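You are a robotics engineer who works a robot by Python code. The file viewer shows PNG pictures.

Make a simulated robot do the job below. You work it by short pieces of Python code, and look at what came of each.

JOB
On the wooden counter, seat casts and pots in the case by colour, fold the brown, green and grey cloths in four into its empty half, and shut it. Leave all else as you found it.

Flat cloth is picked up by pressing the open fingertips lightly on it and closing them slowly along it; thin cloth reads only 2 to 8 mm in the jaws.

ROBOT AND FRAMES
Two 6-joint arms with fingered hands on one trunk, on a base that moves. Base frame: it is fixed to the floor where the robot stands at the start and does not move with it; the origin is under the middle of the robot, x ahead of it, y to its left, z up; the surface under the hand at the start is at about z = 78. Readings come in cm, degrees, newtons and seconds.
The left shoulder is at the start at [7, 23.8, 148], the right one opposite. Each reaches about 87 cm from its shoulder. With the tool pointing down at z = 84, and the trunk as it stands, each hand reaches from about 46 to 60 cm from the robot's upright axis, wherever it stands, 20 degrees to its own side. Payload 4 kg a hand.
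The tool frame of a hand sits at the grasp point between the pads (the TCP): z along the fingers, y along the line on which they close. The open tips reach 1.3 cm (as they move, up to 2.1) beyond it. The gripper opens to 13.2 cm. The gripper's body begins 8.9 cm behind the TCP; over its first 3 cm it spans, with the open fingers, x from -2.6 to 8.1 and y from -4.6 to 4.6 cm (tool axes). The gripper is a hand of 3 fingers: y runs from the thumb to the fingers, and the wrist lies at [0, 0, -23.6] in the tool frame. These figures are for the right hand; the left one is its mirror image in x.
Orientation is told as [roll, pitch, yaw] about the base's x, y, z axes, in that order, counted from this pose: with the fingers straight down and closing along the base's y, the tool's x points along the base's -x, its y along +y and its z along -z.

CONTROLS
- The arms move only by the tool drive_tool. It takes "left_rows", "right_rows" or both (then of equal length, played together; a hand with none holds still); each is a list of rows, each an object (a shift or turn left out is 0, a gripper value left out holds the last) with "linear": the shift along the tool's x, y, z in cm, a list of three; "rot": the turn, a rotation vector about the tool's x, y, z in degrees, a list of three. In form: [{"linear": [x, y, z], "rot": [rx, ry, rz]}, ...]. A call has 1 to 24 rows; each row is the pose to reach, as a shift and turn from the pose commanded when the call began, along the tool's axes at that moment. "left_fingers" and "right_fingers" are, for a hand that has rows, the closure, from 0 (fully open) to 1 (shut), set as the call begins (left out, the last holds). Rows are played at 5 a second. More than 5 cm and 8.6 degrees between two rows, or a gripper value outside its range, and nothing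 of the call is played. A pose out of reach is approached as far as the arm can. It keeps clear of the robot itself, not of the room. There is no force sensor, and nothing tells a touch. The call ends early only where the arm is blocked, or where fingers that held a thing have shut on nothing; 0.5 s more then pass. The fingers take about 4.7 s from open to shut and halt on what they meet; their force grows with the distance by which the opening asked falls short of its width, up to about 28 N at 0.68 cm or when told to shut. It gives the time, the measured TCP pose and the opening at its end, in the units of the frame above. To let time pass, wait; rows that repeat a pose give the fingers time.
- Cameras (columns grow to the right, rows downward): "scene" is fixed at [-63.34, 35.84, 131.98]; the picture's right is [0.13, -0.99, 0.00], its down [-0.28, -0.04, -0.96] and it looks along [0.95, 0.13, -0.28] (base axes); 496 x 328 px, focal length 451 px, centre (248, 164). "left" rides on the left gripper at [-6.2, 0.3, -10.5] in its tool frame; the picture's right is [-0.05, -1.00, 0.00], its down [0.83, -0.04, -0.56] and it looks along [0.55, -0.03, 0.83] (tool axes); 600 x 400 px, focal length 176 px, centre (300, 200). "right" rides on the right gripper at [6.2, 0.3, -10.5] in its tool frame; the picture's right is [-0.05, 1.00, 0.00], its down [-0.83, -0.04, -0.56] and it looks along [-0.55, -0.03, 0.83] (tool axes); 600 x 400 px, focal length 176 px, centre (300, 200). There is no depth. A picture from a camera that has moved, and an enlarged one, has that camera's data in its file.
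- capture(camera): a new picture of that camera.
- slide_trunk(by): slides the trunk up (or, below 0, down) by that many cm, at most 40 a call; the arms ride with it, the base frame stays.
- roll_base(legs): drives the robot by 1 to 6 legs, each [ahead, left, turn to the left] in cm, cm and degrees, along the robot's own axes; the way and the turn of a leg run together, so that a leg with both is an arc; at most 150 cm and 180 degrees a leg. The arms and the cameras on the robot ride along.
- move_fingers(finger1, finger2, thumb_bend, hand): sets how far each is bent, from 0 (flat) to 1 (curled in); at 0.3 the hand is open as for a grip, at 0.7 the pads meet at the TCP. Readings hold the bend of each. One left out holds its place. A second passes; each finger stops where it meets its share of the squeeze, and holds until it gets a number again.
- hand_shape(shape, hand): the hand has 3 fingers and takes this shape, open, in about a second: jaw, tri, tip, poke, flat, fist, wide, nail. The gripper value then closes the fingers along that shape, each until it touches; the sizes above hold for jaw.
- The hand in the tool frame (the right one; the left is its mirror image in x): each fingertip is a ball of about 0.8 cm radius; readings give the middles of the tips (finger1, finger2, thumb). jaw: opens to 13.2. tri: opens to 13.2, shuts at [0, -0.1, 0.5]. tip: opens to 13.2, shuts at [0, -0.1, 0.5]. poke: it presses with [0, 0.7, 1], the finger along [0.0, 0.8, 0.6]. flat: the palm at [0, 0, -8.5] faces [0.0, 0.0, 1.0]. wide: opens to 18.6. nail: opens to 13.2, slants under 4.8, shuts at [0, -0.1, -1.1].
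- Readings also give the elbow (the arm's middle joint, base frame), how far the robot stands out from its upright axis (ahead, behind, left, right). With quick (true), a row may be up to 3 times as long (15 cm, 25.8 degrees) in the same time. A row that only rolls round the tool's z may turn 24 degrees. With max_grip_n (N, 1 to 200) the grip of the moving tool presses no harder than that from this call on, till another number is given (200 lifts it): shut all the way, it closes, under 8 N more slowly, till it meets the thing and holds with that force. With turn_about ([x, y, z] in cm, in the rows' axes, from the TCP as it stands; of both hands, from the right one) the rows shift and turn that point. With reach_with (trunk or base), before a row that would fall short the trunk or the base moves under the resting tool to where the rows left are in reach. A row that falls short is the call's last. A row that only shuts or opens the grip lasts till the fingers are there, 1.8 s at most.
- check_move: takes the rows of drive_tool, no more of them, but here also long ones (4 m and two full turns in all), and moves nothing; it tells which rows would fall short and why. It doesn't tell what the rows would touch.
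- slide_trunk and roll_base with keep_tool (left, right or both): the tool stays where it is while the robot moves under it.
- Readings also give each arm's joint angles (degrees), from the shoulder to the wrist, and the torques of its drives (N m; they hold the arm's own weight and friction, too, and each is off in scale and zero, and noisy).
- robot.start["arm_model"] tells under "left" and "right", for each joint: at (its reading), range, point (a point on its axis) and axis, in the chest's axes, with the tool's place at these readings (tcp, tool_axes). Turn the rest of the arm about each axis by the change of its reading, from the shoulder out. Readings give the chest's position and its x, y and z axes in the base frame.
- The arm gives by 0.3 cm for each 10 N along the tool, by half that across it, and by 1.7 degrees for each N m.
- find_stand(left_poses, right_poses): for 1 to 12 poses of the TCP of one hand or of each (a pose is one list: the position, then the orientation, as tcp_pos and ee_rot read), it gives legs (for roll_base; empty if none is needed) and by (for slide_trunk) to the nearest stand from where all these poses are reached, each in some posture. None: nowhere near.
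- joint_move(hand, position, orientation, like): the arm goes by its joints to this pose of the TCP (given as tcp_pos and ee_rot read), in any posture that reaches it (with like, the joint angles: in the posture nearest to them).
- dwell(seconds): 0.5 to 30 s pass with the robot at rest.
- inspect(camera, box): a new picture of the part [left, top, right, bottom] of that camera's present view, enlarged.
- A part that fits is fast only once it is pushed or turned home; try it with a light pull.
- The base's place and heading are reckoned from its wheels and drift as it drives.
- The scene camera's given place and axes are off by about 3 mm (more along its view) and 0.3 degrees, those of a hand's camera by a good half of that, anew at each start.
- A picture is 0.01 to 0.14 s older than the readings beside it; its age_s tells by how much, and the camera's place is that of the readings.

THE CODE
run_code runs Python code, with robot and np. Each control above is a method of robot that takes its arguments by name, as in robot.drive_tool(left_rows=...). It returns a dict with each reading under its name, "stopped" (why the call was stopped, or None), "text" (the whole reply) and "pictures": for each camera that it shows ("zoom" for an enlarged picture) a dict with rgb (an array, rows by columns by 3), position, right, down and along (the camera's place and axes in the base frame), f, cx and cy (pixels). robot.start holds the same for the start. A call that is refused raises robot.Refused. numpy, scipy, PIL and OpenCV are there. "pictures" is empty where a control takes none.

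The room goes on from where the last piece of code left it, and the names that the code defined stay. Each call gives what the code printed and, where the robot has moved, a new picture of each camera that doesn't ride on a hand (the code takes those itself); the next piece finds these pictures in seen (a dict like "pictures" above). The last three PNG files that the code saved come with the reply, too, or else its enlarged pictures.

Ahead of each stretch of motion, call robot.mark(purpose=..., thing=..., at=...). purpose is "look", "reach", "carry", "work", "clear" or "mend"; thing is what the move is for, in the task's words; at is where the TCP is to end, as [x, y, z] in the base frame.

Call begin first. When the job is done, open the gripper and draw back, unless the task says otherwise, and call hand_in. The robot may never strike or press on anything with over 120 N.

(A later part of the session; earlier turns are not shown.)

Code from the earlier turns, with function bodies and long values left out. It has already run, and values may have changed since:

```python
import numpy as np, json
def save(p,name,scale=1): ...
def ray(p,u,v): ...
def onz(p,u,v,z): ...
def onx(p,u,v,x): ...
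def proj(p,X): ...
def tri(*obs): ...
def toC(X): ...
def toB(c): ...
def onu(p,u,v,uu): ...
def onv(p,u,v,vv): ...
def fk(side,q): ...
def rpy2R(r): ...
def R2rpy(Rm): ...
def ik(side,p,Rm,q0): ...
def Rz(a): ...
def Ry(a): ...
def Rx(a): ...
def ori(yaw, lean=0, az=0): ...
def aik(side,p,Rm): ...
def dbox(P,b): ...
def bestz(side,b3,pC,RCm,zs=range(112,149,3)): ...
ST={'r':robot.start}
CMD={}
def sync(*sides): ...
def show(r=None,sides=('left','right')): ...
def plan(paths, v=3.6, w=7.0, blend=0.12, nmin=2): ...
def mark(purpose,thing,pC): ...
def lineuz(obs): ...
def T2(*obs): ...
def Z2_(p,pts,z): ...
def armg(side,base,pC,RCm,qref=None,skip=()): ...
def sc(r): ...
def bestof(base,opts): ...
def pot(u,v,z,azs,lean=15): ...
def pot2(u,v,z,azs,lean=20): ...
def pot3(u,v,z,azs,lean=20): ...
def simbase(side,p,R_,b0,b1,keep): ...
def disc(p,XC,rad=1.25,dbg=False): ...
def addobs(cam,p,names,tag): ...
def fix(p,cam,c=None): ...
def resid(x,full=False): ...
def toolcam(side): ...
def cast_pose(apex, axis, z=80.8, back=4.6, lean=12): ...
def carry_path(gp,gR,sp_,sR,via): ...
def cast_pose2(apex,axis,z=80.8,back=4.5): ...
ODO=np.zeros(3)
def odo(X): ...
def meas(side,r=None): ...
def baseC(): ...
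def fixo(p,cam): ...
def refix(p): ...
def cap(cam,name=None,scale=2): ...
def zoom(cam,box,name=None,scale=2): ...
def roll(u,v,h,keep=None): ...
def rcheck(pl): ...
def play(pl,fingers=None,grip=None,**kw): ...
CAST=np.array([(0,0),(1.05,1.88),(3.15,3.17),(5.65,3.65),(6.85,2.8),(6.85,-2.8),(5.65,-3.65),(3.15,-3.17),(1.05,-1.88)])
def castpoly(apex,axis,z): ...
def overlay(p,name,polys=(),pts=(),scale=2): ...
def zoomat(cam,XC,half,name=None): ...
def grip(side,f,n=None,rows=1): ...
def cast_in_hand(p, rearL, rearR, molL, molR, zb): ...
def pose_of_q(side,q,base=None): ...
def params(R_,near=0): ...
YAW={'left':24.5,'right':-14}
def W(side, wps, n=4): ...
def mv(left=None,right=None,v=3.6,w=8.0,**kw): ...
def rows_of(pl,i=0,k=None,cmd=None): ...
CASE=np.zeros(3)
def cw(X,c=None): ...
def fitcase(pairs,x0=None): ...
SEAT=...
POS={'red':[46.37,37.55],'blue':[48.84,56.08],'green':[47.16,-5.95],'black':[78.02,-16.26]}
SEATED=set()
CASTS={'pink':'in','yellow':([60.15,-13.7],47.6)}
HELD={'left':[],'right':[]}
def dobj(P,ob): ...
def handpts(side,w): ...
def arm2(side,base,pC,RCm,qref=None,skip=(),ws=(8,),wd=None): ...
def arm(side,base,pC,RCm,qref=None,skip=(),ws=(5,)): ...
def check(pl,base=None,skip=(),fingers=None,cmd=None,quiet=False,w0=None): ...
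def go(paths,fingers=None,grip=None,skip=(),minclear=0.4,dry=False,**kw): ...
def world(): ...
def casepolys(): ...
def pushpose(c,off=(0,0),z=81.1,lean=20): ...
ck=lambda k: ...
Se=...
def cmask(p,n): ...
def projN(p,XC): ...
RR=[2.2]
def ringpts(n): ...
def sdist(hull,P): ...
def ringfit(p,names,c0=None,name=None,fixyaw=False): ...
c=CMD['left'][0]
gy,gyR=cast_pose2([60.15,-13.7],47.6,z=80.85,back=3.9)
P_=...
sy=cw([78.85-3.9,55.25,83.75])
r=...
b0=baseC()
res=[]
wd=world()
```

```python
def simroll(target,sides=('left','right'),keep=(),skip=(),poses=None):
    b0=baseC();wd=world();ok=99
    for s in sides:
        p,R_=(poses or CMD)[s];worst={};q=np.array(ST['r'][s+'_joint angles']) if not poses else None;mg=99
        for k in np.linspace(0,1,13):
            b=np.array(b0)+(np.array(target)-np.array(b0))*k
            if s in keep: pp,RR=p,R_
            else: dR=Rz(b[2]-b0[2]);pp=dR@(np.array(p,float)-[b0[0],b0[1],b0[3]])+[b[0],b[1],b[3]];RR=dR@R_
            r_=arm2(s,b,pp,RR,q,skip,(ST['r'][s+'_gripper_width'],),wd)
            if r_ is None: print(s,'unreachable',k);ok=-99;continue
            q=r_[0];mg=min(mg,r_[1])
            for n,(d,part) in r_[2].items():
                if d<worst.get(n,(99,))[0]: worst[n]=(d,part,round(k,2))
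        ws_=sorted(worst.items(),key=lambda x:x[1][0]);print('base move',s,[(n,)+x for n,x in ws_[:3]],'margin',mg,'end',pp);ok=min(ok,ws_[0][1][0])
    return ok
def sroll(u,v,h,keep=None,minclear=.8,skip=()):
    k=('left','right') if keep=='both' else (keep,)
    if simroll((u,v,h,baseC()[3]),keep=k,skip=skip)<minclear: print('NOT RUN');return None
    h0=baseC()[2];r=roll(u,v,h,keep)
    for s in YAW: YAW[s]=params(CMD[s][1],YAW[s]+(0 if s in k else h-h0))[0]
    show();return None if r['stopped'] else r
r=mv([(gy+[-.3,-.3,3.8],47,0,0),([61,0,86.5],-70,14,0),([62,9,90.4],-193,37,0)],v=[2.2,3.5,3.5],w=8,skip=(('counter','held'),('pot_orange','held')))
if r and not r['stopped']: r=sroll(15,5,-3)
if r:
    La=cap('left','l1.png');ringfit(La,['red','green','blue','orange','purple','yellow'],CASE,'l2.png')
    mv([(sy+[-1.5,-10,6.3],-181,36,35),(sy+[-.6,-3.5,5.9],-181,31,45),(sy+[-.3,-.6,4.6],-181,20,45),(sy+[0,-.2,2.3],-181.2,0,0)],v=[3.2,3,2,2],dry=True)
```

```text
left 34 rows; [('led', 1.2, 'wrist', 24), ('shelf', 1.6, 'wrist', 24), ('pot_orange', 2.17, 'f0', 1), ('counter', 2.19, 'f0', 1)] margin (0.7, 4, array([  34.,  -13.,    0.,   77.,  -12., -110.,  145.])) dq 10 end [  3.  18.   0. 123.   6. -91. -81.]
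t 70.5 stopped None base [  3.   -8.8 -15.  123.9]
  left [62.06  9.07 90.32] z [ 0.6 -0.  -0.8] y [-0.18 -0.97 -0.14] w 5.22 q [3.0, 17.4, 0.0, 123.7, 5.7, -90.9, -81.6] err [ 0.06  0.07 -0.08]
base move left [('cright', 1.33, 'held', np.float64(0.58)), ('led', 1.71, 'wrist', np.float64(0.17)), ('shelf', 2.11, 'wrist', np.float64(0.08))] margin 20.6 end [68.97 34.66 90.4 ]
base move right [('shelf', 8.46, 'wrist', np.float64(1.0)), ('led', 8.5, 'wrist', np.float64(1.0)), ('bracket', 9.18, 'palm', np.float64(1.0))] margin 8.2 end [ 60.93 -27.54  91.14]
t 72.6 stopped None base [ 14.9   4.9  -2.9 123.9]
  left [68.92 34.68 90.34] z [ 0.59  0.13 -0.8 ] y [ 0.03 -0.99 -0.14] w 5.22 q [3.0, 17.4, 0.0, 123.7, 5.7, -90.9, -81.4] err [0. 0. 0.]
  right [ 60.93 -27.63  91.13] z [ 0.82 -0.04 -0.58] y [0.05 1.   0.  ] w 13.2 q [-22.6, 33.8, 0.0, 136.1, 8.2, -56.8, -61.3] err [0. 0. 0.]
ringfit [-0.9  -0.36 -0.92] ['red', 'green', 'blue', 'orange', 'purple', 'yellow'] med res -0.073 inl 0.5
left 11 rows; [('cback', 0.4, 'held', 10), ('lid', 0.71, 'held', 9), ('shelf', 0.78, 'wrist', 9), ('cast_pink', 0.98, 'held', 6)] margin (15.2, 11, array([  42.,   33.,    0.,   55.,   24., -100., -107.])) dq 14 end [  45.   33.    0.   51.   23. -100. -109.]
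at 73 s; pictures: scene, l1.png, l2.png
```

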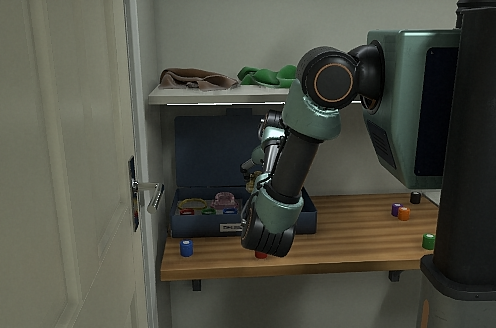

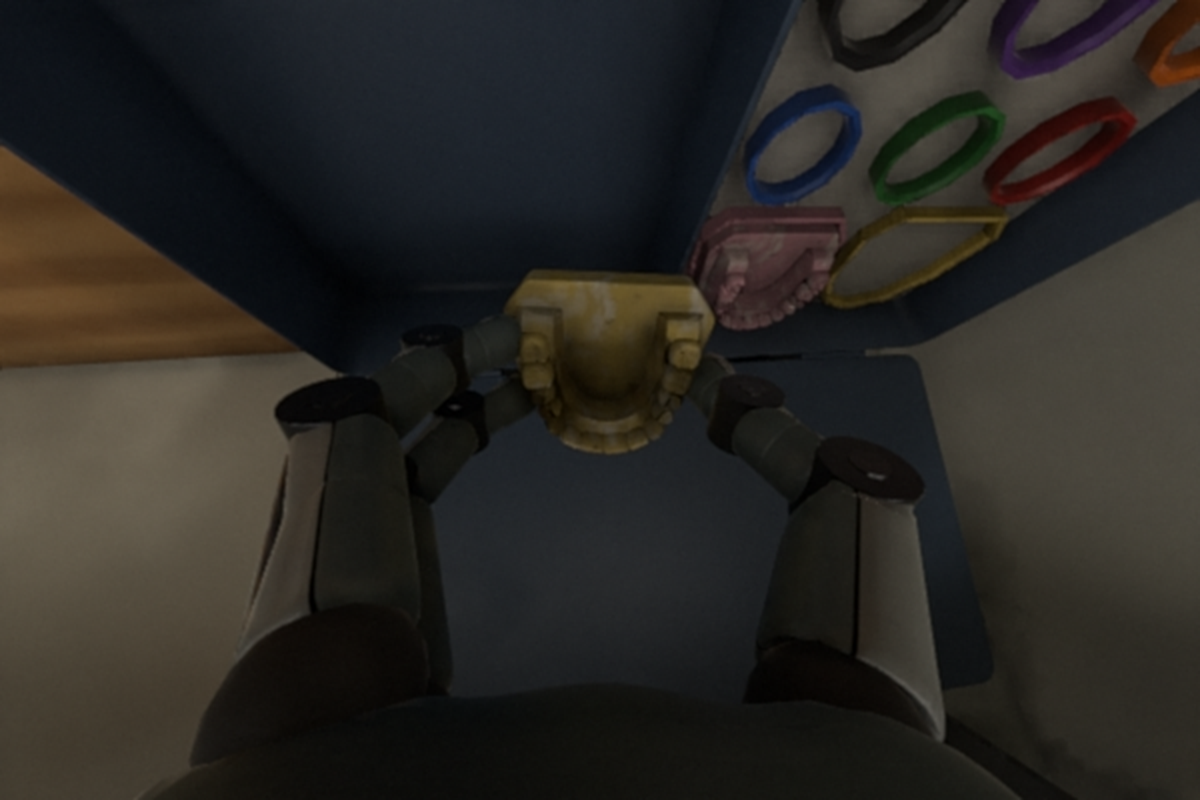

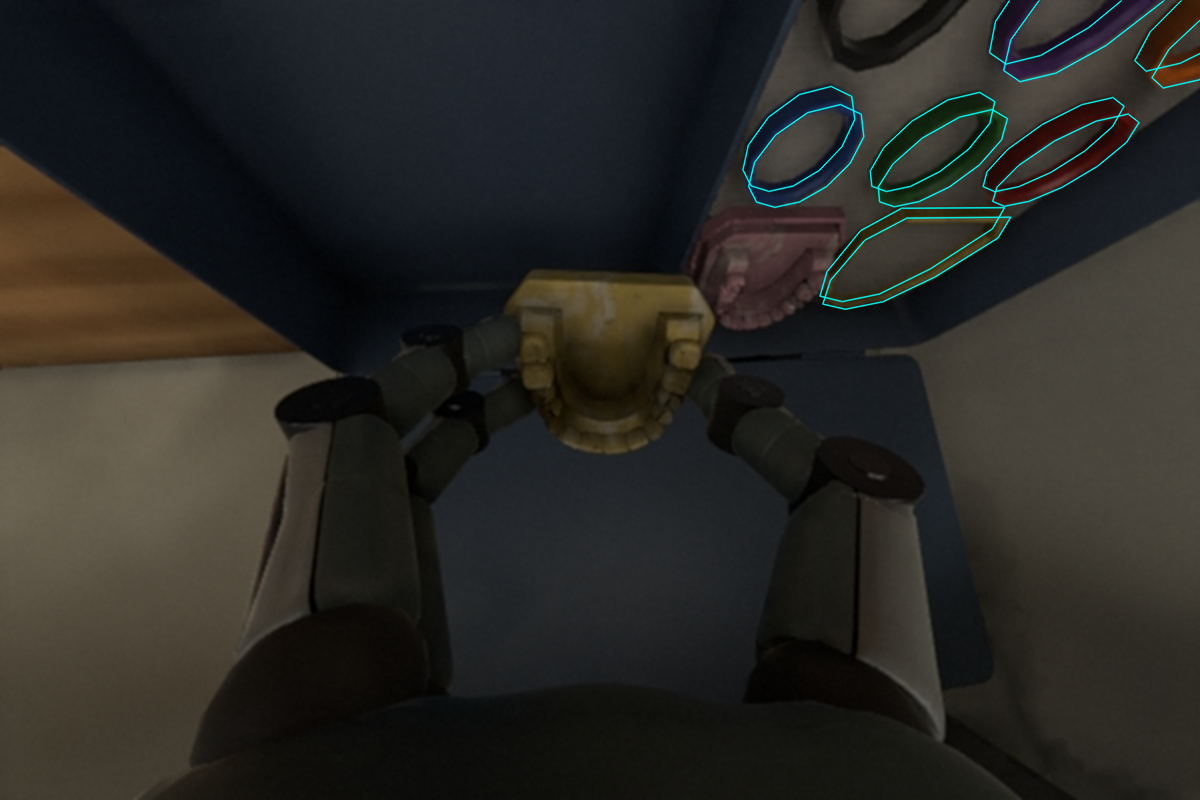

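```python
def shiftodo(d):
    ODO[0]+=d[0];ODO[1]+=d[1]
    for s in CMD: CMD[s]=(CMD[s][0]+[d[0],d[1],0],CMD[s][1])
shiftodo([0.15,0.45])
r=mv([(sy+[-2,-10,6.3],-181,36,35),(sy+[-1.2,-3.5,5.9],-181,31,45),(sy+[-.9,-.6,4.5],-181,20,45),(sy+[-.3,-.2,2.2],-181.2,0,0)],v=[3.2,3,2,2])
if r:
    Le=zoomat('left',sy+[-2,0,-2],7,'zb.png');Sa=zoom('scene',[170,175,270,230],'za.png')
    ringfit(cap('left'),['red','green','blue','yellow'],CASE)
```

```text
left 11 rows; [('cback', 0.8, 'held', 10), ('shelf', 0.88, 'wrist', 9), ('cleft', 1.04, 'th0', 11), ('cast_pink', 1.04, 'held', 6)] margin (14.3, 11, array([  43.,   33.,    0.,   54.,   24., -101., -108.])) dq 12 end [  43.   33.    0.   54.   24. -101. -108.]
t 75.8 stopped None base [ 15.2   5.4  -2.9 123.9]
  left [74.32 55.04 85.9 ] z [ 0.  0. -1.] y [-0.02 -1.   -0.  ] w 5.22 q [42.0, 33.3, 0.0, 55.5, 24.4, -101.4, -106.7] err [ 0.06 -0.05 -0.05]
ringfit [-0.85  0.19 -1.66] ['red', 'green', 'blue', 'yellow'] med res -0.03 inl 0.47
at 76 s; pictures: scene, zb.png, za.png
```

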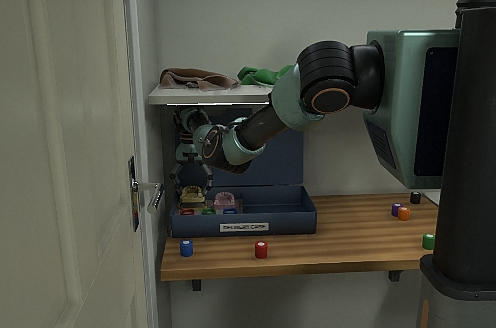

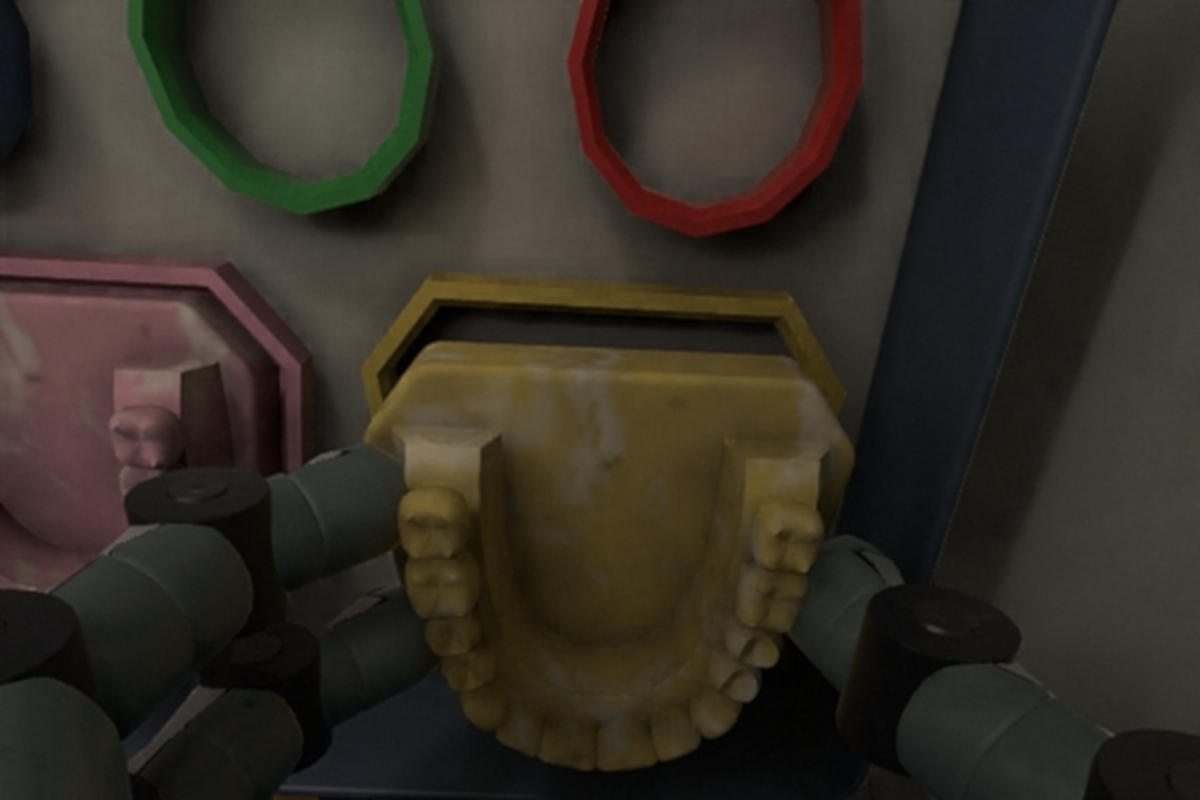

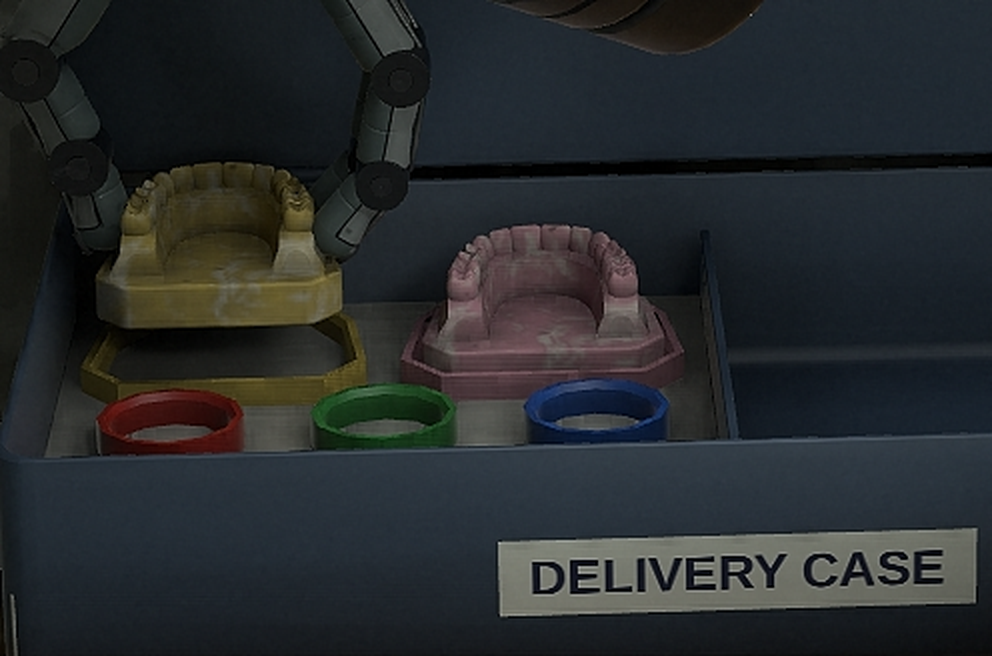

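```python
t_,Rm=meas('left');zb=t_[2]-2.78
s_=Z2_(Le,[(431,279),(787,297)],81.56);c_=Z2_(Le,[(437,341),(794,358)],zb);print('seat',s_,s_.mean(0),'cast',c_,c_.mean(0))
print('rim inner/outer',Z2_(Le,[(1012,270),(935,540)],84.75),Z2_(Le,[(1025,270)],84.75),'wall foot',Z2_(Le,[(920,190),(880,340)],80.9))
print('thumb',t_+Rm@np.array(ST['r']['left_fingertips'][2]))
```

```text
seat [[70.68 52.4  81.56]
 [70.76 58.28 81.56]] [70.72 55.34 81.56] cast [[71.28 52.69 83.12]
 [71.35 58.17 83.12]] [71.31 55.43 83.12]
rim inner/outer [[69.76 60.34 84.75]
 [73.57 60.38 84.75]] [[69.75 60.51 84.75]] wall foot [[69.18 60.33 80.9 ]
 [71.53 60.22 80.9 ]]
thumb [74.36 58.69 85.47]
at 76 s; pictures: none, as the robot has not moved
```

```python
c=CMD['left'][0];HELD['left']=[]
r=mv([(c+[0.03,-0.12,-0.8],-181.2,0,0),(c+[0.03,-0.12,-2.25],-181.2,0,0)],v=0.9,blend=0.1,minclear=0.1)
Le=zoomat('left',sy+[-2,0,-2],7,'zb.png')
print('cast rear',Z2_(Le,[(431,279)],81.56),r['left_joint torques'])
Sa=zoom('scene',[170,175,270,230],'za.png')
```

```text
left 4 rows; [('insert', 0.5, 'f0', 4), ('cleft', 0.58, 'th0', 4), ('cast_pink', 1.31, 'f0', 4), ('shelf', 2.02, 'wrist', 1)] margin (14.4, 1, array([  42.,   33.,    0.,   54.,   24., -101., -107.])) dq 3 end [  42.   32.    0.   51.   24.  -98. -108.]
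t 77.0 stopped None base [ 15.2   5.4  -2.9 123.9]
  left [74.29 54.88 83.67] z [-0.  0. -1.] y [-0.02 -1.   -0.  ] w 5.22 q [41.2, 32.4, 0.0, 53.1, 23.8, -98.3, -107.1] err [ 0.01 -0.09 -0.03]
cast rear [[70.68 52.42 81.56]] [14.38, 6.61, 0.21, 6.51, -0.05, 0.01, -0.09]
at 77 s; pictures: scene, zb.png, za.png
```

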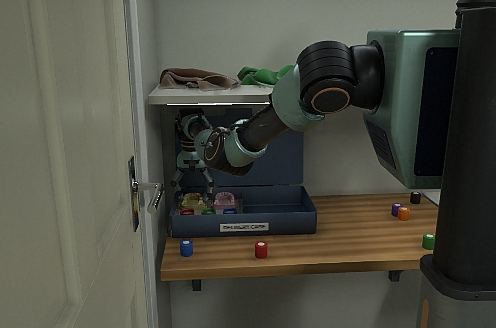

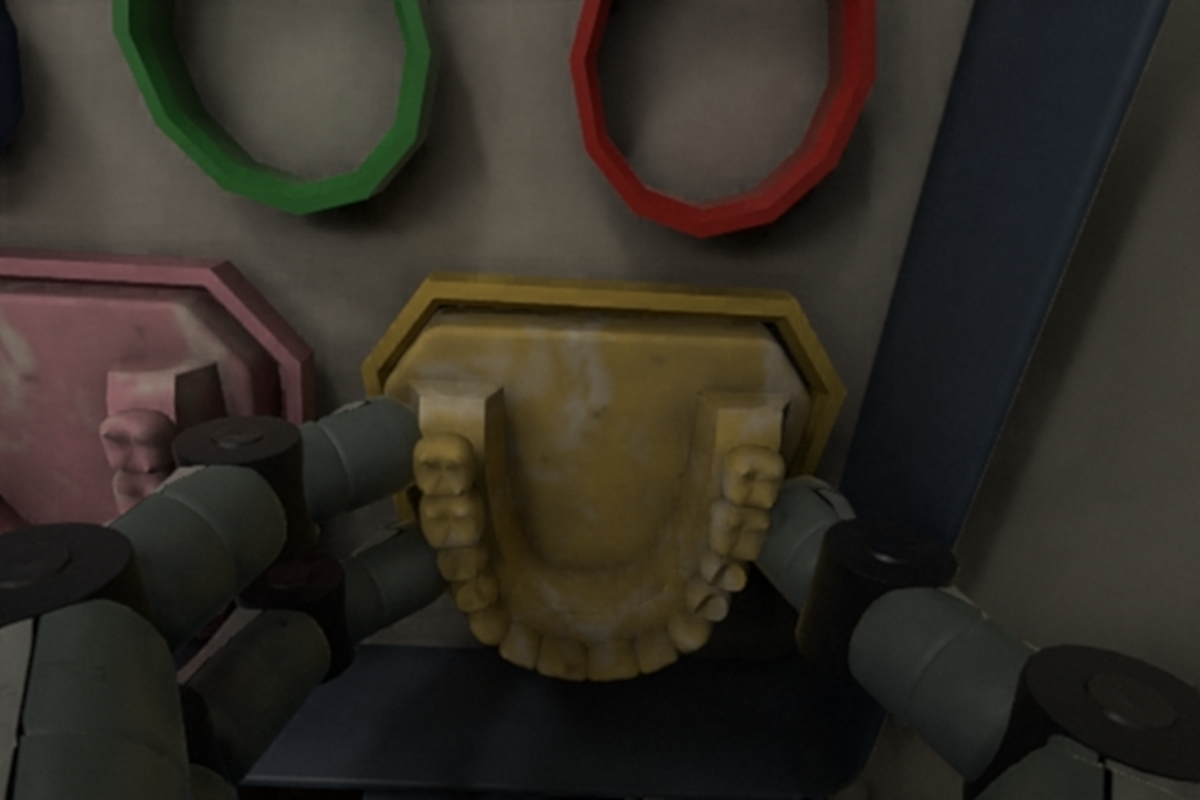

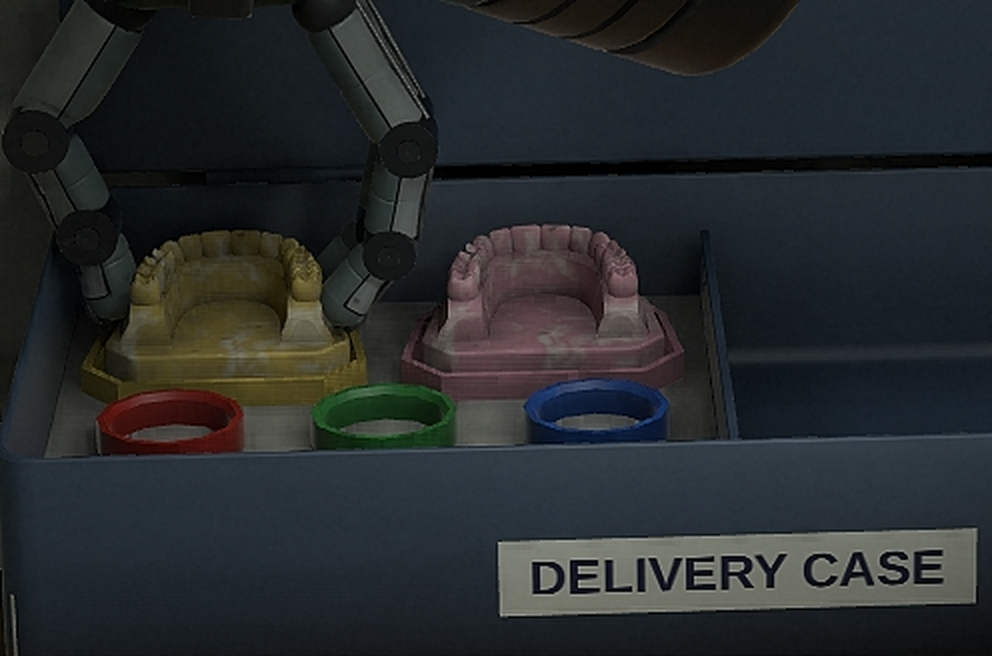

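```python
mark('clear','yellow cast',[70,52,88])
grip('left',0.53);CASTS['yellow']='in'
c=CMD['left'][0]
r=mv([(c+[0,0,2.7],-181,0,0),([70,52,87.8],-165,20,35)],v=[2.2,3],skip=('cast_yellow',),minclear=0.05)
Sa=zoom('scene',[170,175,270,230],'za.png')
LEAN=20
def ppose(xy,z,az,lean=LEAN):
    R_=ori(az-180,lean,az);return np.array([xy[0],xy[1],z])-0.5*R_[:,2],az-180,lean,az
def okpose(b,p,y,l,a_,wd):
    r_=arm2('left',b,p,ori(y,l,a_),ws=(4,),wd=wd)
    if r_ is None: return -9
    return min(r_[1]/2,min(d for n,(d,part) in r_[2].items()))
wd={k:v for k,v in world().items() if k in ('shelf','led','lwall','handle','bwall')}
def pickscore(b,n,azs): return max((min(okpose(b,*ppose(POS[n],z,a_),wd) for z in (80.4,84.5)),a_) for a_ in azs)
def seatscore(b,n,azs): return max((min(okpose(b,*ppose(cw([*SEAT[n],0]),z,a_,l),wd) for z,l in ((83.4,20),(88.6,32))),a_) for a_ in azs)
res=[]
for bu in (2,5,8,11):
 for bv in (-15,-12,-9,-6,-3):
  for h in (-20,-15,-10,-5,0):
    b=(bu,bv,h,124);s_={}
    for n in POS: s_[n]=(pickscore(b,n,(0,30,60) if n in('red','blue') else (-90,-60,-30)),seatscore(b,n,(15,30,45)))
    res.append((round(sum(np.clip(x[0][0],-3,1.5)+np.clip(x[1][0],-3,1.5) for x in s_.values()),1),b,s_))
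res.sort(key=lambda x:-x[0])
for r_ in res[:8]: print(r_)
```

```text
t 78.0 left w 6.03 tips [[-1.23, 3.83, 0.49], [1.24, 3.43, 0.52], [0.02, -4.15, 0.42]] pos [74.32 54.86 83.78]
left 6 rows; [('handle', 0.41, 'elbow', 6), ('cleft', 0.43, 'th0', 1), ('shelf', 1.01, 'wrist', 4), ('insert', 1.08, 'f0', 1)] margin (13.5, 2, array([  40.,   34.,    0.,   59.,   26., -102., -104.])) dq 14 end [ 14.  42.   0.  97.  30. -94. -70.]
t 79.6 stopped None base [ 15.1   5.4  -2.9 123.9]
  left [69.93 51.88 87.81] z [ 0.28  0.2  -0.94] y [ 0.27 -0.95 -0.12] w 6.25 q [14.0, 41.8, 0.0, 97.9, 29.6, -95.0, -69.6] err [-0.07 -0.12  0.01]
(np.float64(8.6), (2, -3, -5, 124), {'red': ((5.9, 60), (2.32, 45)), 'blue': ((3.4, 60), (2.32, 45)), 'green': ((-23.2, -90), (2.32, 45)), 'black': ((-9, -30), (1.99, 45)), 'orange': ((2.95, -90), (2.03, 45)), 'purple': ((1.15, -60), (2.01, 45))})
(np.float64(5.0), (5, -6, 0, 124), {'red': ((7.62, 30), (2.32, 45)), 'blue': ((4.78, 60), (2.32, 45)), 'green': ((-29.1, -90), (2.32, 45)), 'black': ((-9, -30), (1.99, 45)), 'orange': ((-2.45, -90), (2.03, 45)), 'purple': ((1.45, -90), (2.01, 45))})
(np.float64(4.5), (2, -9, -5, 124), {'red': ((6.09, 60), (-9, 45)), 'blue': ((4.84, 60), (2.32, 45)), 'green': ((-11.35, -90), (2.32, 45)), 'black': ((-9, -30), (1.99, 45)), 'orange': ((2.05, -60), (2.03, 45)), 'purple': ((4.21, -60), (2.01, 45))})
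(np.float64(4.5), (2, -6, -5, 124), {'red': ((6.09, 60), (-4.0, 30)), 'blue': ((4.58, 60), (2.32, 45)), 'green': ((-17.6, -90), (2.32, 45)), 'black': ((-9, -30), (1.99, 45)), 'orange': ((2.5, -90), (2.03, 45)), 'purple': ((3.5, -60), (2.01, 45))})
(np.float64(4.5), (2, -3, -10, 124), {'red': ((4.37, 60), (2.32, 45)), 'blue': ((-9, 60), (2.32, 45)), 'green': ((-16.65, -90), (2.32, 45)), 'black': ((-9, -30), (1.99, 45)), 'orange': ((4.21, -90), (2.02, 45)), 'purple': ((4.21, -60), (2.01, 45))})
(np.float64(4.4), (5, -6, -5, 124), {'red': ((6.08, 60), (2.32, 45)), 'blue': ((-9, 60), (2.32, 45)), 'green': ((-22.45, -90), (2.32, 45)), 'black': ((-9, -30), (1.99, 45)), 'orange': ((1.45, -90), (2.03, 45)), 'purple': ((2.3, -90), (2.01, 45))})
(np.float64(4.0), (5, -3, 0, 124), {'red': ((7.32, 30), (2.32, 45)), 'blue': ((3.33, 60), (2.32, 45)), 'green': ((-35.0, -90), (2.32, 45)), 'black': ((-9, -30), (1.99, 45)), 'orange': ((-4.75, -90), (2.03, 45)), 'purple': ((1.05, -90), (2.01, 45))})
(np.float64(3.8), (2, -9, 0, 124), {'red': ((8.87, 0), (-9, 45)), 'blue': ((4.84, 60), (2.32, 45)), 'green': ((-18.3, -90), (1.95, 30)), 'black': ((-9, -30), (1.99, 45)), 'orange': ((0.8, -90), (2.03, 45)), 'purple': ((2.4, -60), (2.01, 45))})
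at 80 s; pictures: scene, za.png
```

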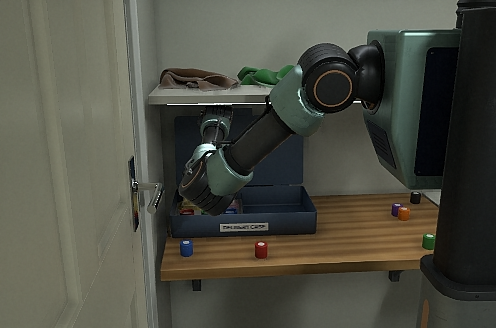

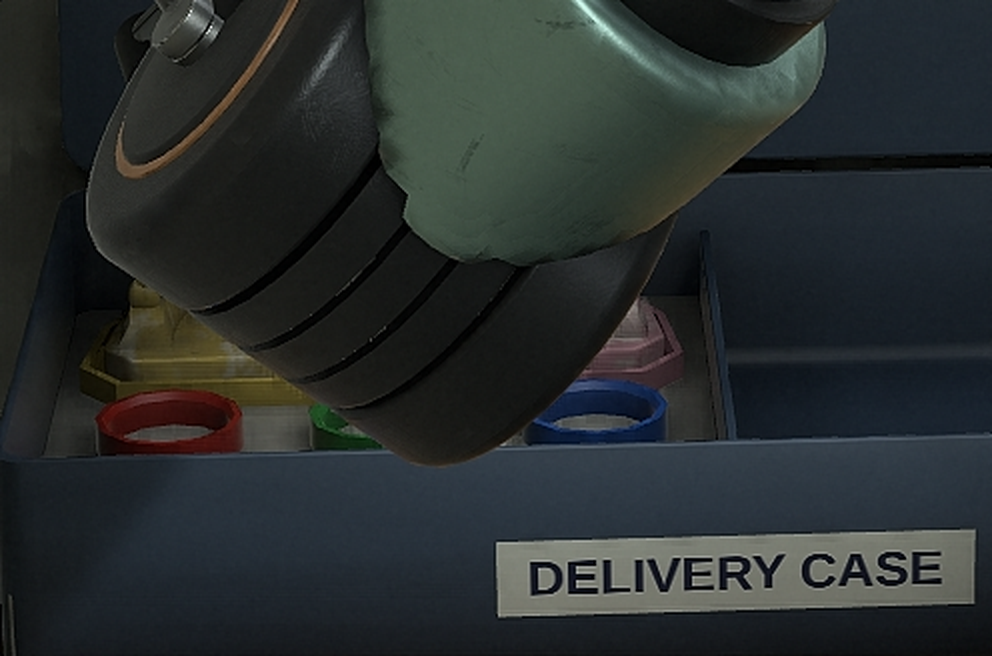

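```python
tab={}
for bu in range(0,17,2):
 for bv in range(-18,7,3):
  for h in range(-35,1,5):
    b=(bu,bv,h,124)
    tab[b]={n:(pickscore(b,n,(-100,-80,-60,-30)),seatscore(b,n,(20,35,50))) for n in ('green','black','orange','purple')}
for grp in (('green',),('black','orange','purple'),('green','orange','purple'),('green','black')):
    res=sorted(((min(min(v[n][0][0],v[n][1][0]*1.5) for n in grp),b,[v[n] for n in grp]) for b,v in tab.items()),key=lambda x:-x[0]);print(grp)
    for r_ in res[:4]: print('  ',r_)
```

```text
('green',)
   (2.835, (2, -12, -15, 124), [((2.85, -60), (1.89, 50))])
   (2.7, (0, -12, -15, 124), [((3.15, -60), (1.8, 35))])
   (2.355, (8, -18, -10, 124), [((3.4, -60), (1.57, 50))])
   (2.325, (6, -18, -10, 124), [((3.35, -60), (1.55, 35))])
('black', 'orange', 'purple')
   (2.67, (10, -18, 0, 124), [((2.67, -60), (2.15, 50)), ((3.1, -80), (2.21, 50)), ((4.2, -60), (2.19, 50))])
   (2.24, (6, -15, -5, 124), [((2.24, -30), (2.15, 50)), ((4.21, -60), (2.1, 50)), ((4.21, -60), (2.19, 50))])
   (1.9500000000000002, (10, -18, -5, 124), [((4.21, -60), (1.3, 50)), ((4.21, -60), (1.64, 50)), ((4.21, -60), (1.33, 50))])
   (1.92, (10, -15, -5, 124), [((4.15, -60), (1.51, 50)), ((2.95, -80), (1.5, 50)), ((4.21, -60), (1.28, 50))])
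('green', 'orange', 'purple')
   (1.5750000000000002, (4, -15, -10, 124), [((2.1, -60), (2.2, 50)), ((4.21, -30), (1.05, 50)), ((4.21, -30), (1.63, 50))])
   (1.4249999999999998, (6, -15, -10, 124), [((2.0, -60), (2.12, 50)), ((4.21, -30), (1.36, 50)), ((4.21, -30), (0.95, 50))])
   (0.9, (10, -18, -5, 124), [((0.9, -60), (2.32, 50)), ((4.21, -60), (1.64, 50)), ((4.21, -60), (1.33, 50))])
   (0.85, (0, -9, -15, 124), [((0.85, -80), (2.32, 50)), ((4.21, -30), (1.51, 50)), ((4.21, -30), (1.49, 50))])
('green', 'black')
   (2.1, (4, -15, -10, 124), [((2.1, -60), (2.2, 50)), ((2.65, -30), (1.76, 50))])
   (1.5150000000000001, (6, -15, -10, 124), [((2.0, -60), (2.12, 50)), ((4.21, -30), (1.01, 50))])
   (1.3, (8, -18, -5, 124), [((1.3, -60), (2.32, 50)), ((3.25, -30), (1.93, 50))])
   (1.275, (6, -18, -10, 124), [((3.35, -60), (1.55, 35)), ((4.21, -30), (0.85, 50))])
at 80 s; pictures: none, as the robot has not moved
```

```python
mark('reach','red pot',[*POS['red'],81])
r=sroll(2,-3,-5,minclear=.3)
La=cap('left','l1.png');x=ringfit(La,['red','green','blue','orange','purple'],CASE,'l2.png')
for n in ('red','blue'):
    d=disc(La,[*POS[n],81.32])
    if d: print(n,toC(onz(La,*d[0],81.32)),POS[n],d)
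Sf=zoom('scene',[170,225,290,270],'za.png')
for n in ('red','blue'):
    d=disc(Sf,[*POS[n],81.32]);print(n,toC(onz(Sf,*d[0],81.32)))
```

```text
base move left [('handle', 0.46, 'elbow', np.float64(0.0)), ('led', 0.98, 'wrist', np.float64(0.92)), ('cfront', 1.01, 'f0', np.float64(1.0))] margin 20.7 end [58.58 41.62 87.8 ]
base move right [('shelf', 8.39, 'wrist', np.float64(0.0)), ('led', 8.42, 'wrist', np.float64(0.0)), ('bracket', 9.12, 'palm', np.float64(0.0))] margin 8.3 end [ 46.8  -37.18  91.13]
t 81.6 stopped None base [  2.   -2.9  -5.  124. ]
  left [58.56 41.58 87.81] z [ 0.29  0.19 -0.94] y [ 0.24 -0.96 -0.12] w 6.22 q [13.8, 41.9, 0.0, 97.9, 29.8, -94.5, -69.4] err [0. 0. 0.]
  right [ 46.76 -37.08  91.15] z [ 0.81 -0.07 -0.58] y [0.09 1.   0.  ] w 13.2 q [-22.6, 33.8, 0.0, 136.1, 8.3, -56.7, -61.3] err [0. 0. 0.]
ringfit [-0.57  0.2  -1.09] ['green', 'blue', 'orange', 'purple'] med res -0.123 inl 0.37
blue [48.7  56.   81.32] [48.84, 56.08] (array([521.38,  58.11]), 478.3287625845375)
red [46.34 37.56 81.32]
blue [48.89 56.09 81.32]
at 82 s; pictures: scene, l1.png, l2.png, za.png
```

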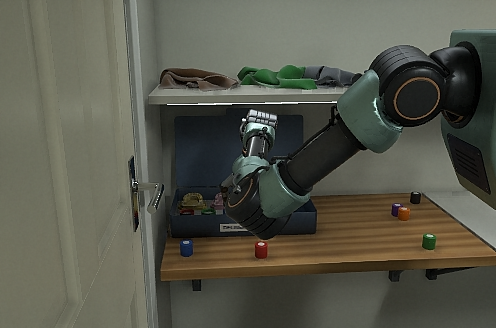

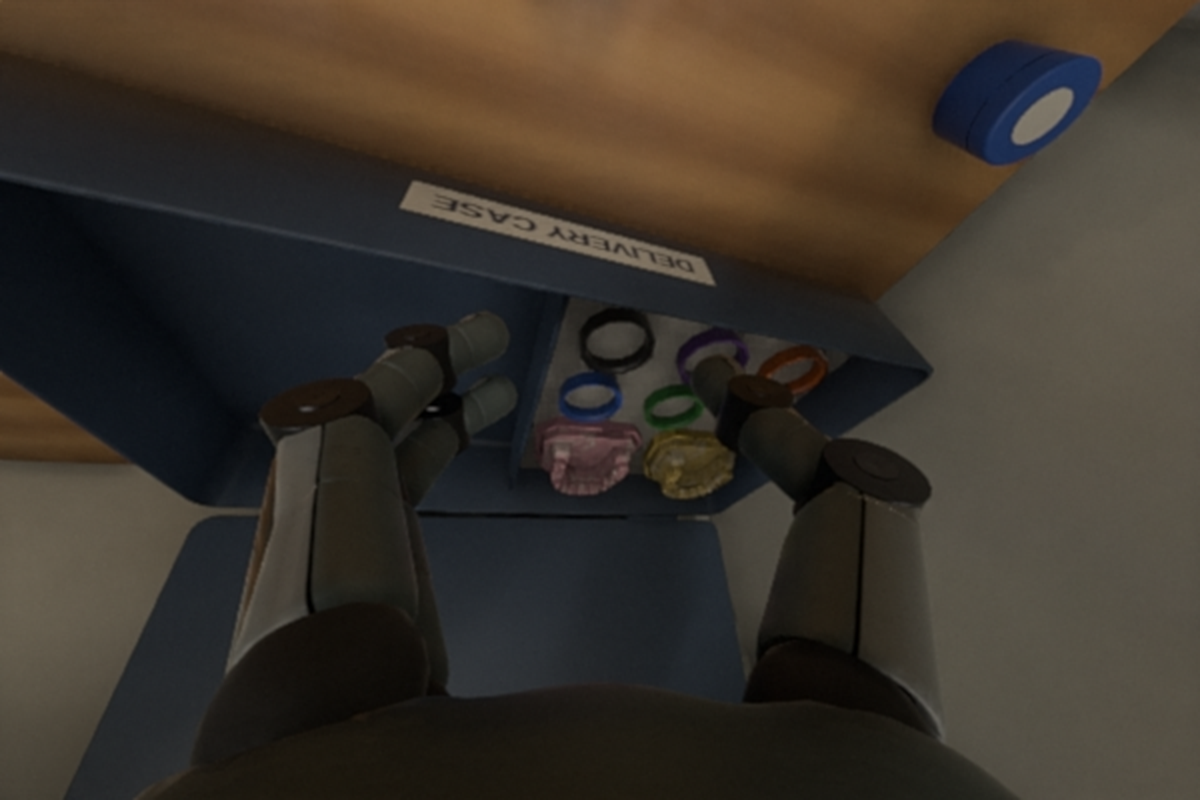

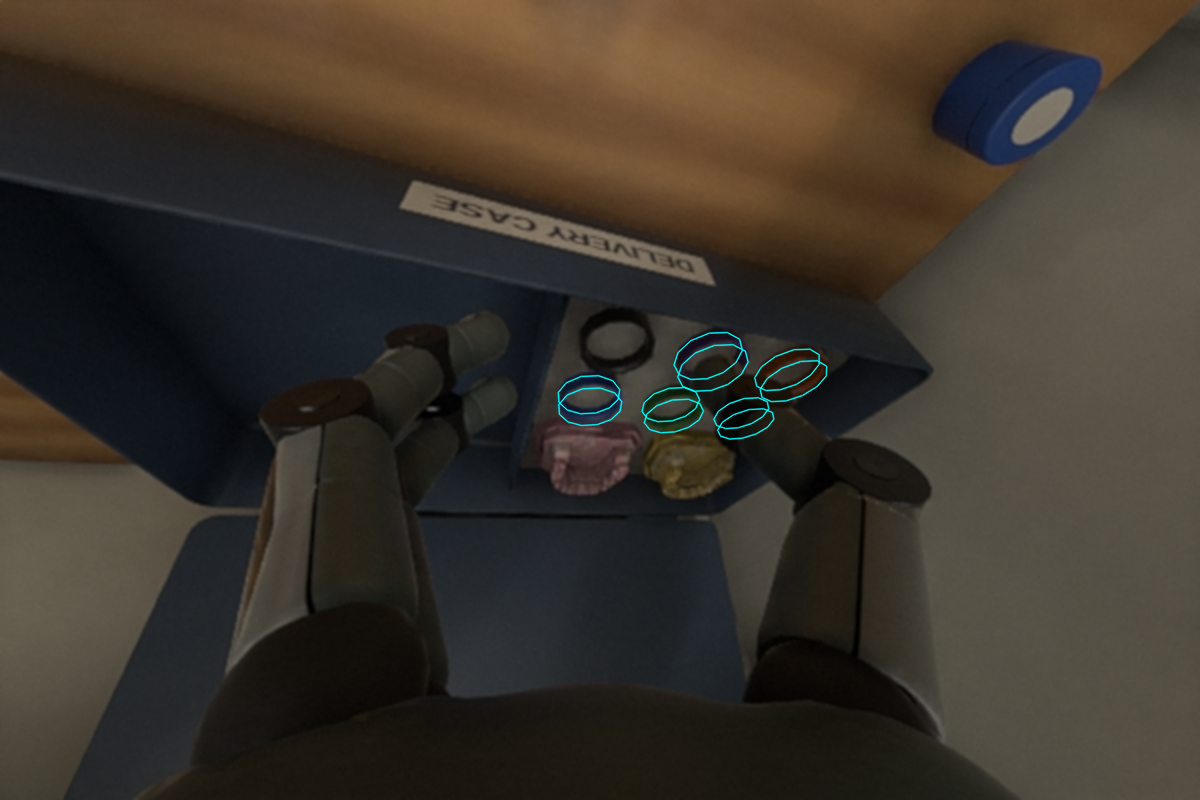

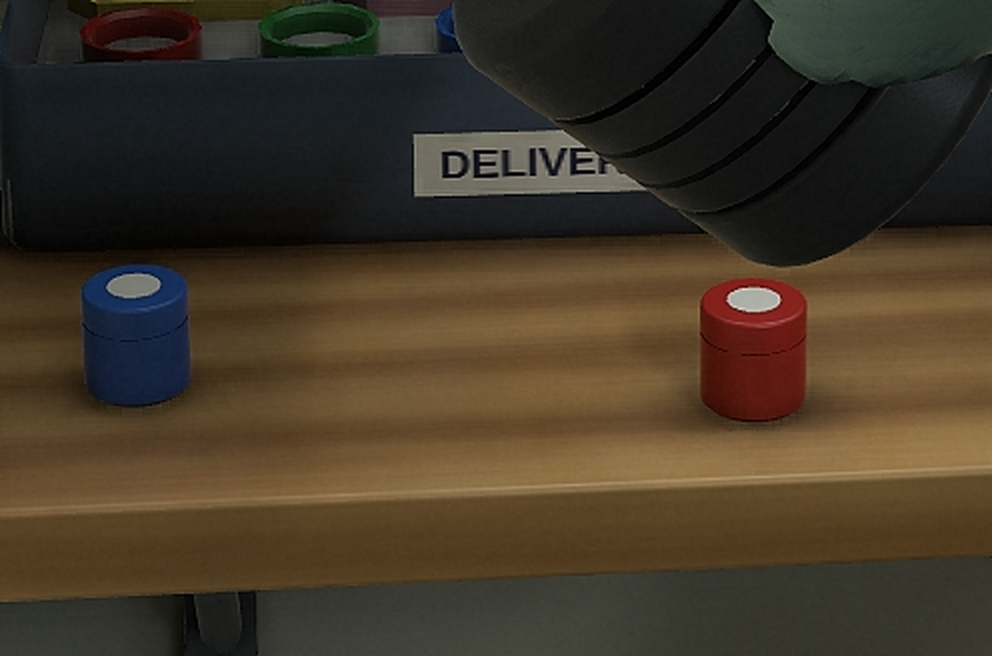

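```python
def pinhand(n):
    # top-dot of the held pot: where it is, taken as 0.42 cm above the TCP's height
    t_,Rm=meas('left');g=t_+0.5*Rm[:,2]+[0,0,0.9];p=zoomat('left',g,5.5);d=disc(p,g)
    return p,(toC(onz(p,*d[0],g[2]))-g if d else None)
def pickpot(n,az,via=(),v=3.6):
    mark('reach',n+' pot',[*POS[n],81])
    r=mv(list(via)+[ppose(POS[n],84.0,az),ppose(POS[n],80.42,az)],fingers={'left':0.6},v=[v]*len(via)+[v,2.0],skip=(('pot_'+n,'f0'),('pot_'+n,'th0')) if False else ())
    if not r or r['stopped']: return None
    mark('carry',n+' pot',cw([*SEAT[n],83.8]))
    r=grip('left',1,12);p,off=pinhand(n);save(p,'l1.png',2);print('offset',off)
    POS[n]=None;t_,Rm=CMD['left'];c_=t_+.5*Rm[:,2]
    HELD['left']=[(Rm.T@(c_+[1.25*np.cos(a_),1.25*np.sin(a_),-2.12]-t_),.3) for a_ in np.arange(8)*np.pi/4]
    return r
r=pickpot('red',45,via=[([52,39,87.3],-150,20,40)])
zoom('scene',[225,215,305,270],'za.png')
```

```text
left 7 rows; [('cfront', 0.91, 'f0', 1), ('led', 1.05, 'wrist', 1), ('pot_red', 1.14, 'th0', 6), ('counter', 1.21, 'f0', 7)] margin (19.1, 2, array([  5.,  46.,   0., 108.,  32., -96., -49.])) dq 14 end [-12.  45.   0. 117.  25. -90. -22.]
t 83.4 stopped None base [  1.9  -2.9  -5.  124. ]
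  left [46.18 37.4  80.82] z [ 0.24  0.24 -0.94] y [ 0.71 -0.71 -0.  ] w 5.3 q [-12.5, 44.7, 0.0, 117.8, 25.1, -90.3, -21.9] err [-0.07 -0.03 -0.07]
t 85.5 left w 2.45 tips [[-1.12, 1.94, 0.48], [1.2, 1.93, 0.5], [0.01, -2.15, 0.38]] pos [46.19 37.41 80.85]
offset [-0.08 -0.06  0.  ]
at 86 s; pictures: scene, l1.png, za.png
```

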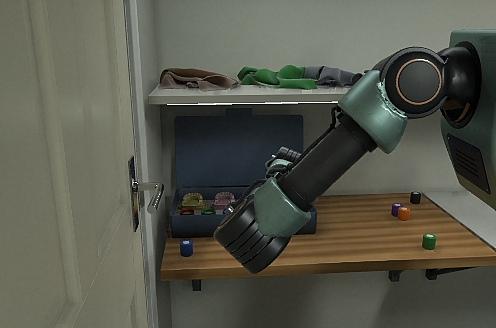

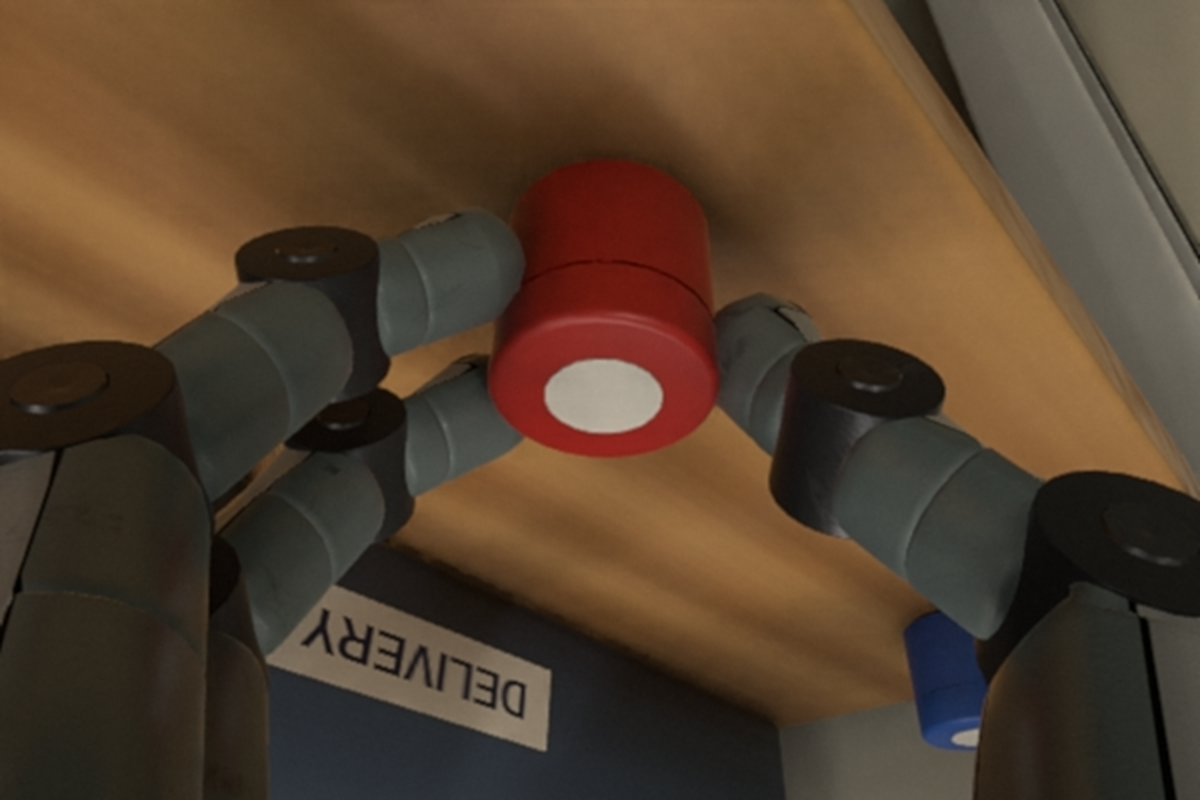

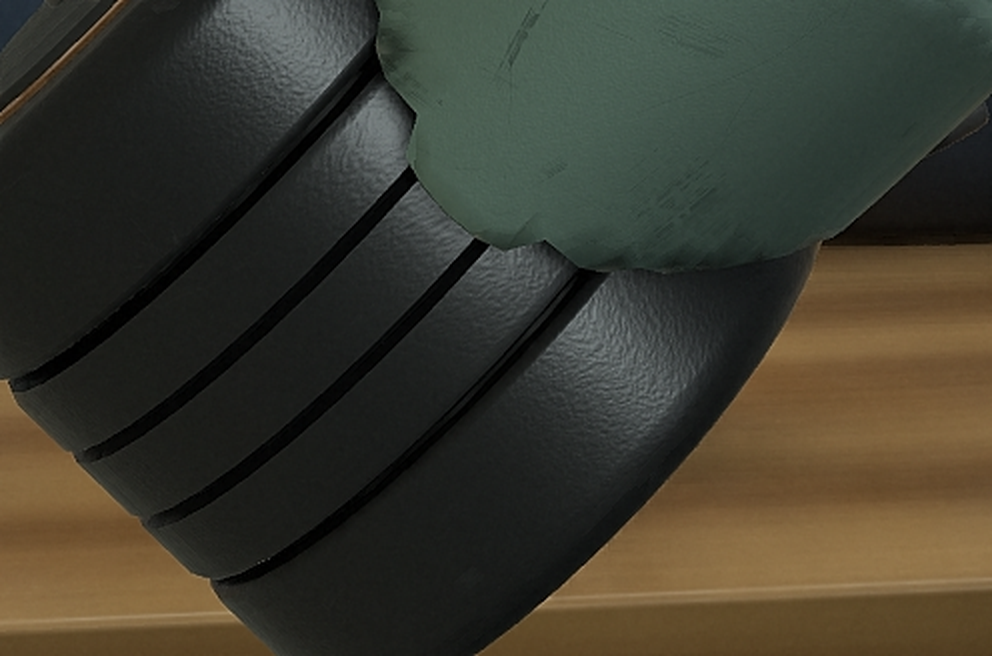

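```python
def hover(n,az,via,v=3.6,**kw):
    s_=cw([*SEAT[n],0]);d_=np.array([np.cos(np.radians(az)),np.sin(np.radians(az)),0])
    r=mv(list(via)+[ppose(s_-d_*.3,87.4,az,25),ppose(s_,84.9,az)],v=[2.6]+[v]*(len(via)-1)+[v,2.0],skip=(('counter','held'),),**kw)
    if not r or r['stopped']: return None
    p,off=pinhand(n);free=[k for k in ('red','green','blue','orange','purple') if k not in SEATED and k!=n]
    full=cap('left');x=ringfit(full,free,CASE,fixyaw=True) if free else CASE
    t_,Rm=meas('left');g=t_+.5*Rm[:,2];print('pot offset',off,'pot',g+off,'seat',cw([*SEAT[n],0],x))
    circ=lambda c_,r_,z:np.array([[c_[0]+r_*np.cos(a_),c_[1]+r_*np.sin(a_),z] for a_ in np.linspace(0,2*np.pi,32)])
    overlay(p,'l1.png',[cw(ringpts(n)[1::2],x),circ(g+off,1.5,g[2]-2.42),circ(g+off,1.5,g[2]+.9)])
    zoom('scene',[170,175,270,230],'za.png');HV.update(p=p,off=off,x=x,g=g+off)
    return r
HV={}
r=hover('red',45,[ppose([47.5,38.5],85,45,22),ppose([53,44,0],88.8,45,32),ppose([62,52.5],88.8,45,32)])
```

```text
left 12 rows; [('insert', 0.58, 'held', 12), ('cfront', 1.42, 'held', 7), ('cleft', 1.47, 'th0', 12), ('cast_yellow', 1.63, 'f0', 12)] margin (16.5, 12, array([ 48.,  37.,   0.,  38.,  16., -74., -67.])) dq 18 end [ 48.  37.   0.  38.  16. -74. -67.]
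t 88.4 stopped None base [  2.   -2.9  -5.  123.9]
  left [67.71 56.63 85.34] z [ 0.24  0.24 -0.94] y [ 0.71 -0.71 -0.  ] w 2.33 q [46.1, 37.3, 0.0, 41.4, 16.9, -74.9, -66.4] err [ 0.01  0.07 -0.03]
ringfit [-0.78  0.29 -1.2 ] ['green', 'blue', 'orange', 'purple'] med res -0.046 inl 0.72
pot offset [-0.13 -0.11  0.  ] pot [67.7  56.64 84.87] seat [67.74 56.82  0.  ]
at 88 s; pictures: scene, l1.png, za.png
```

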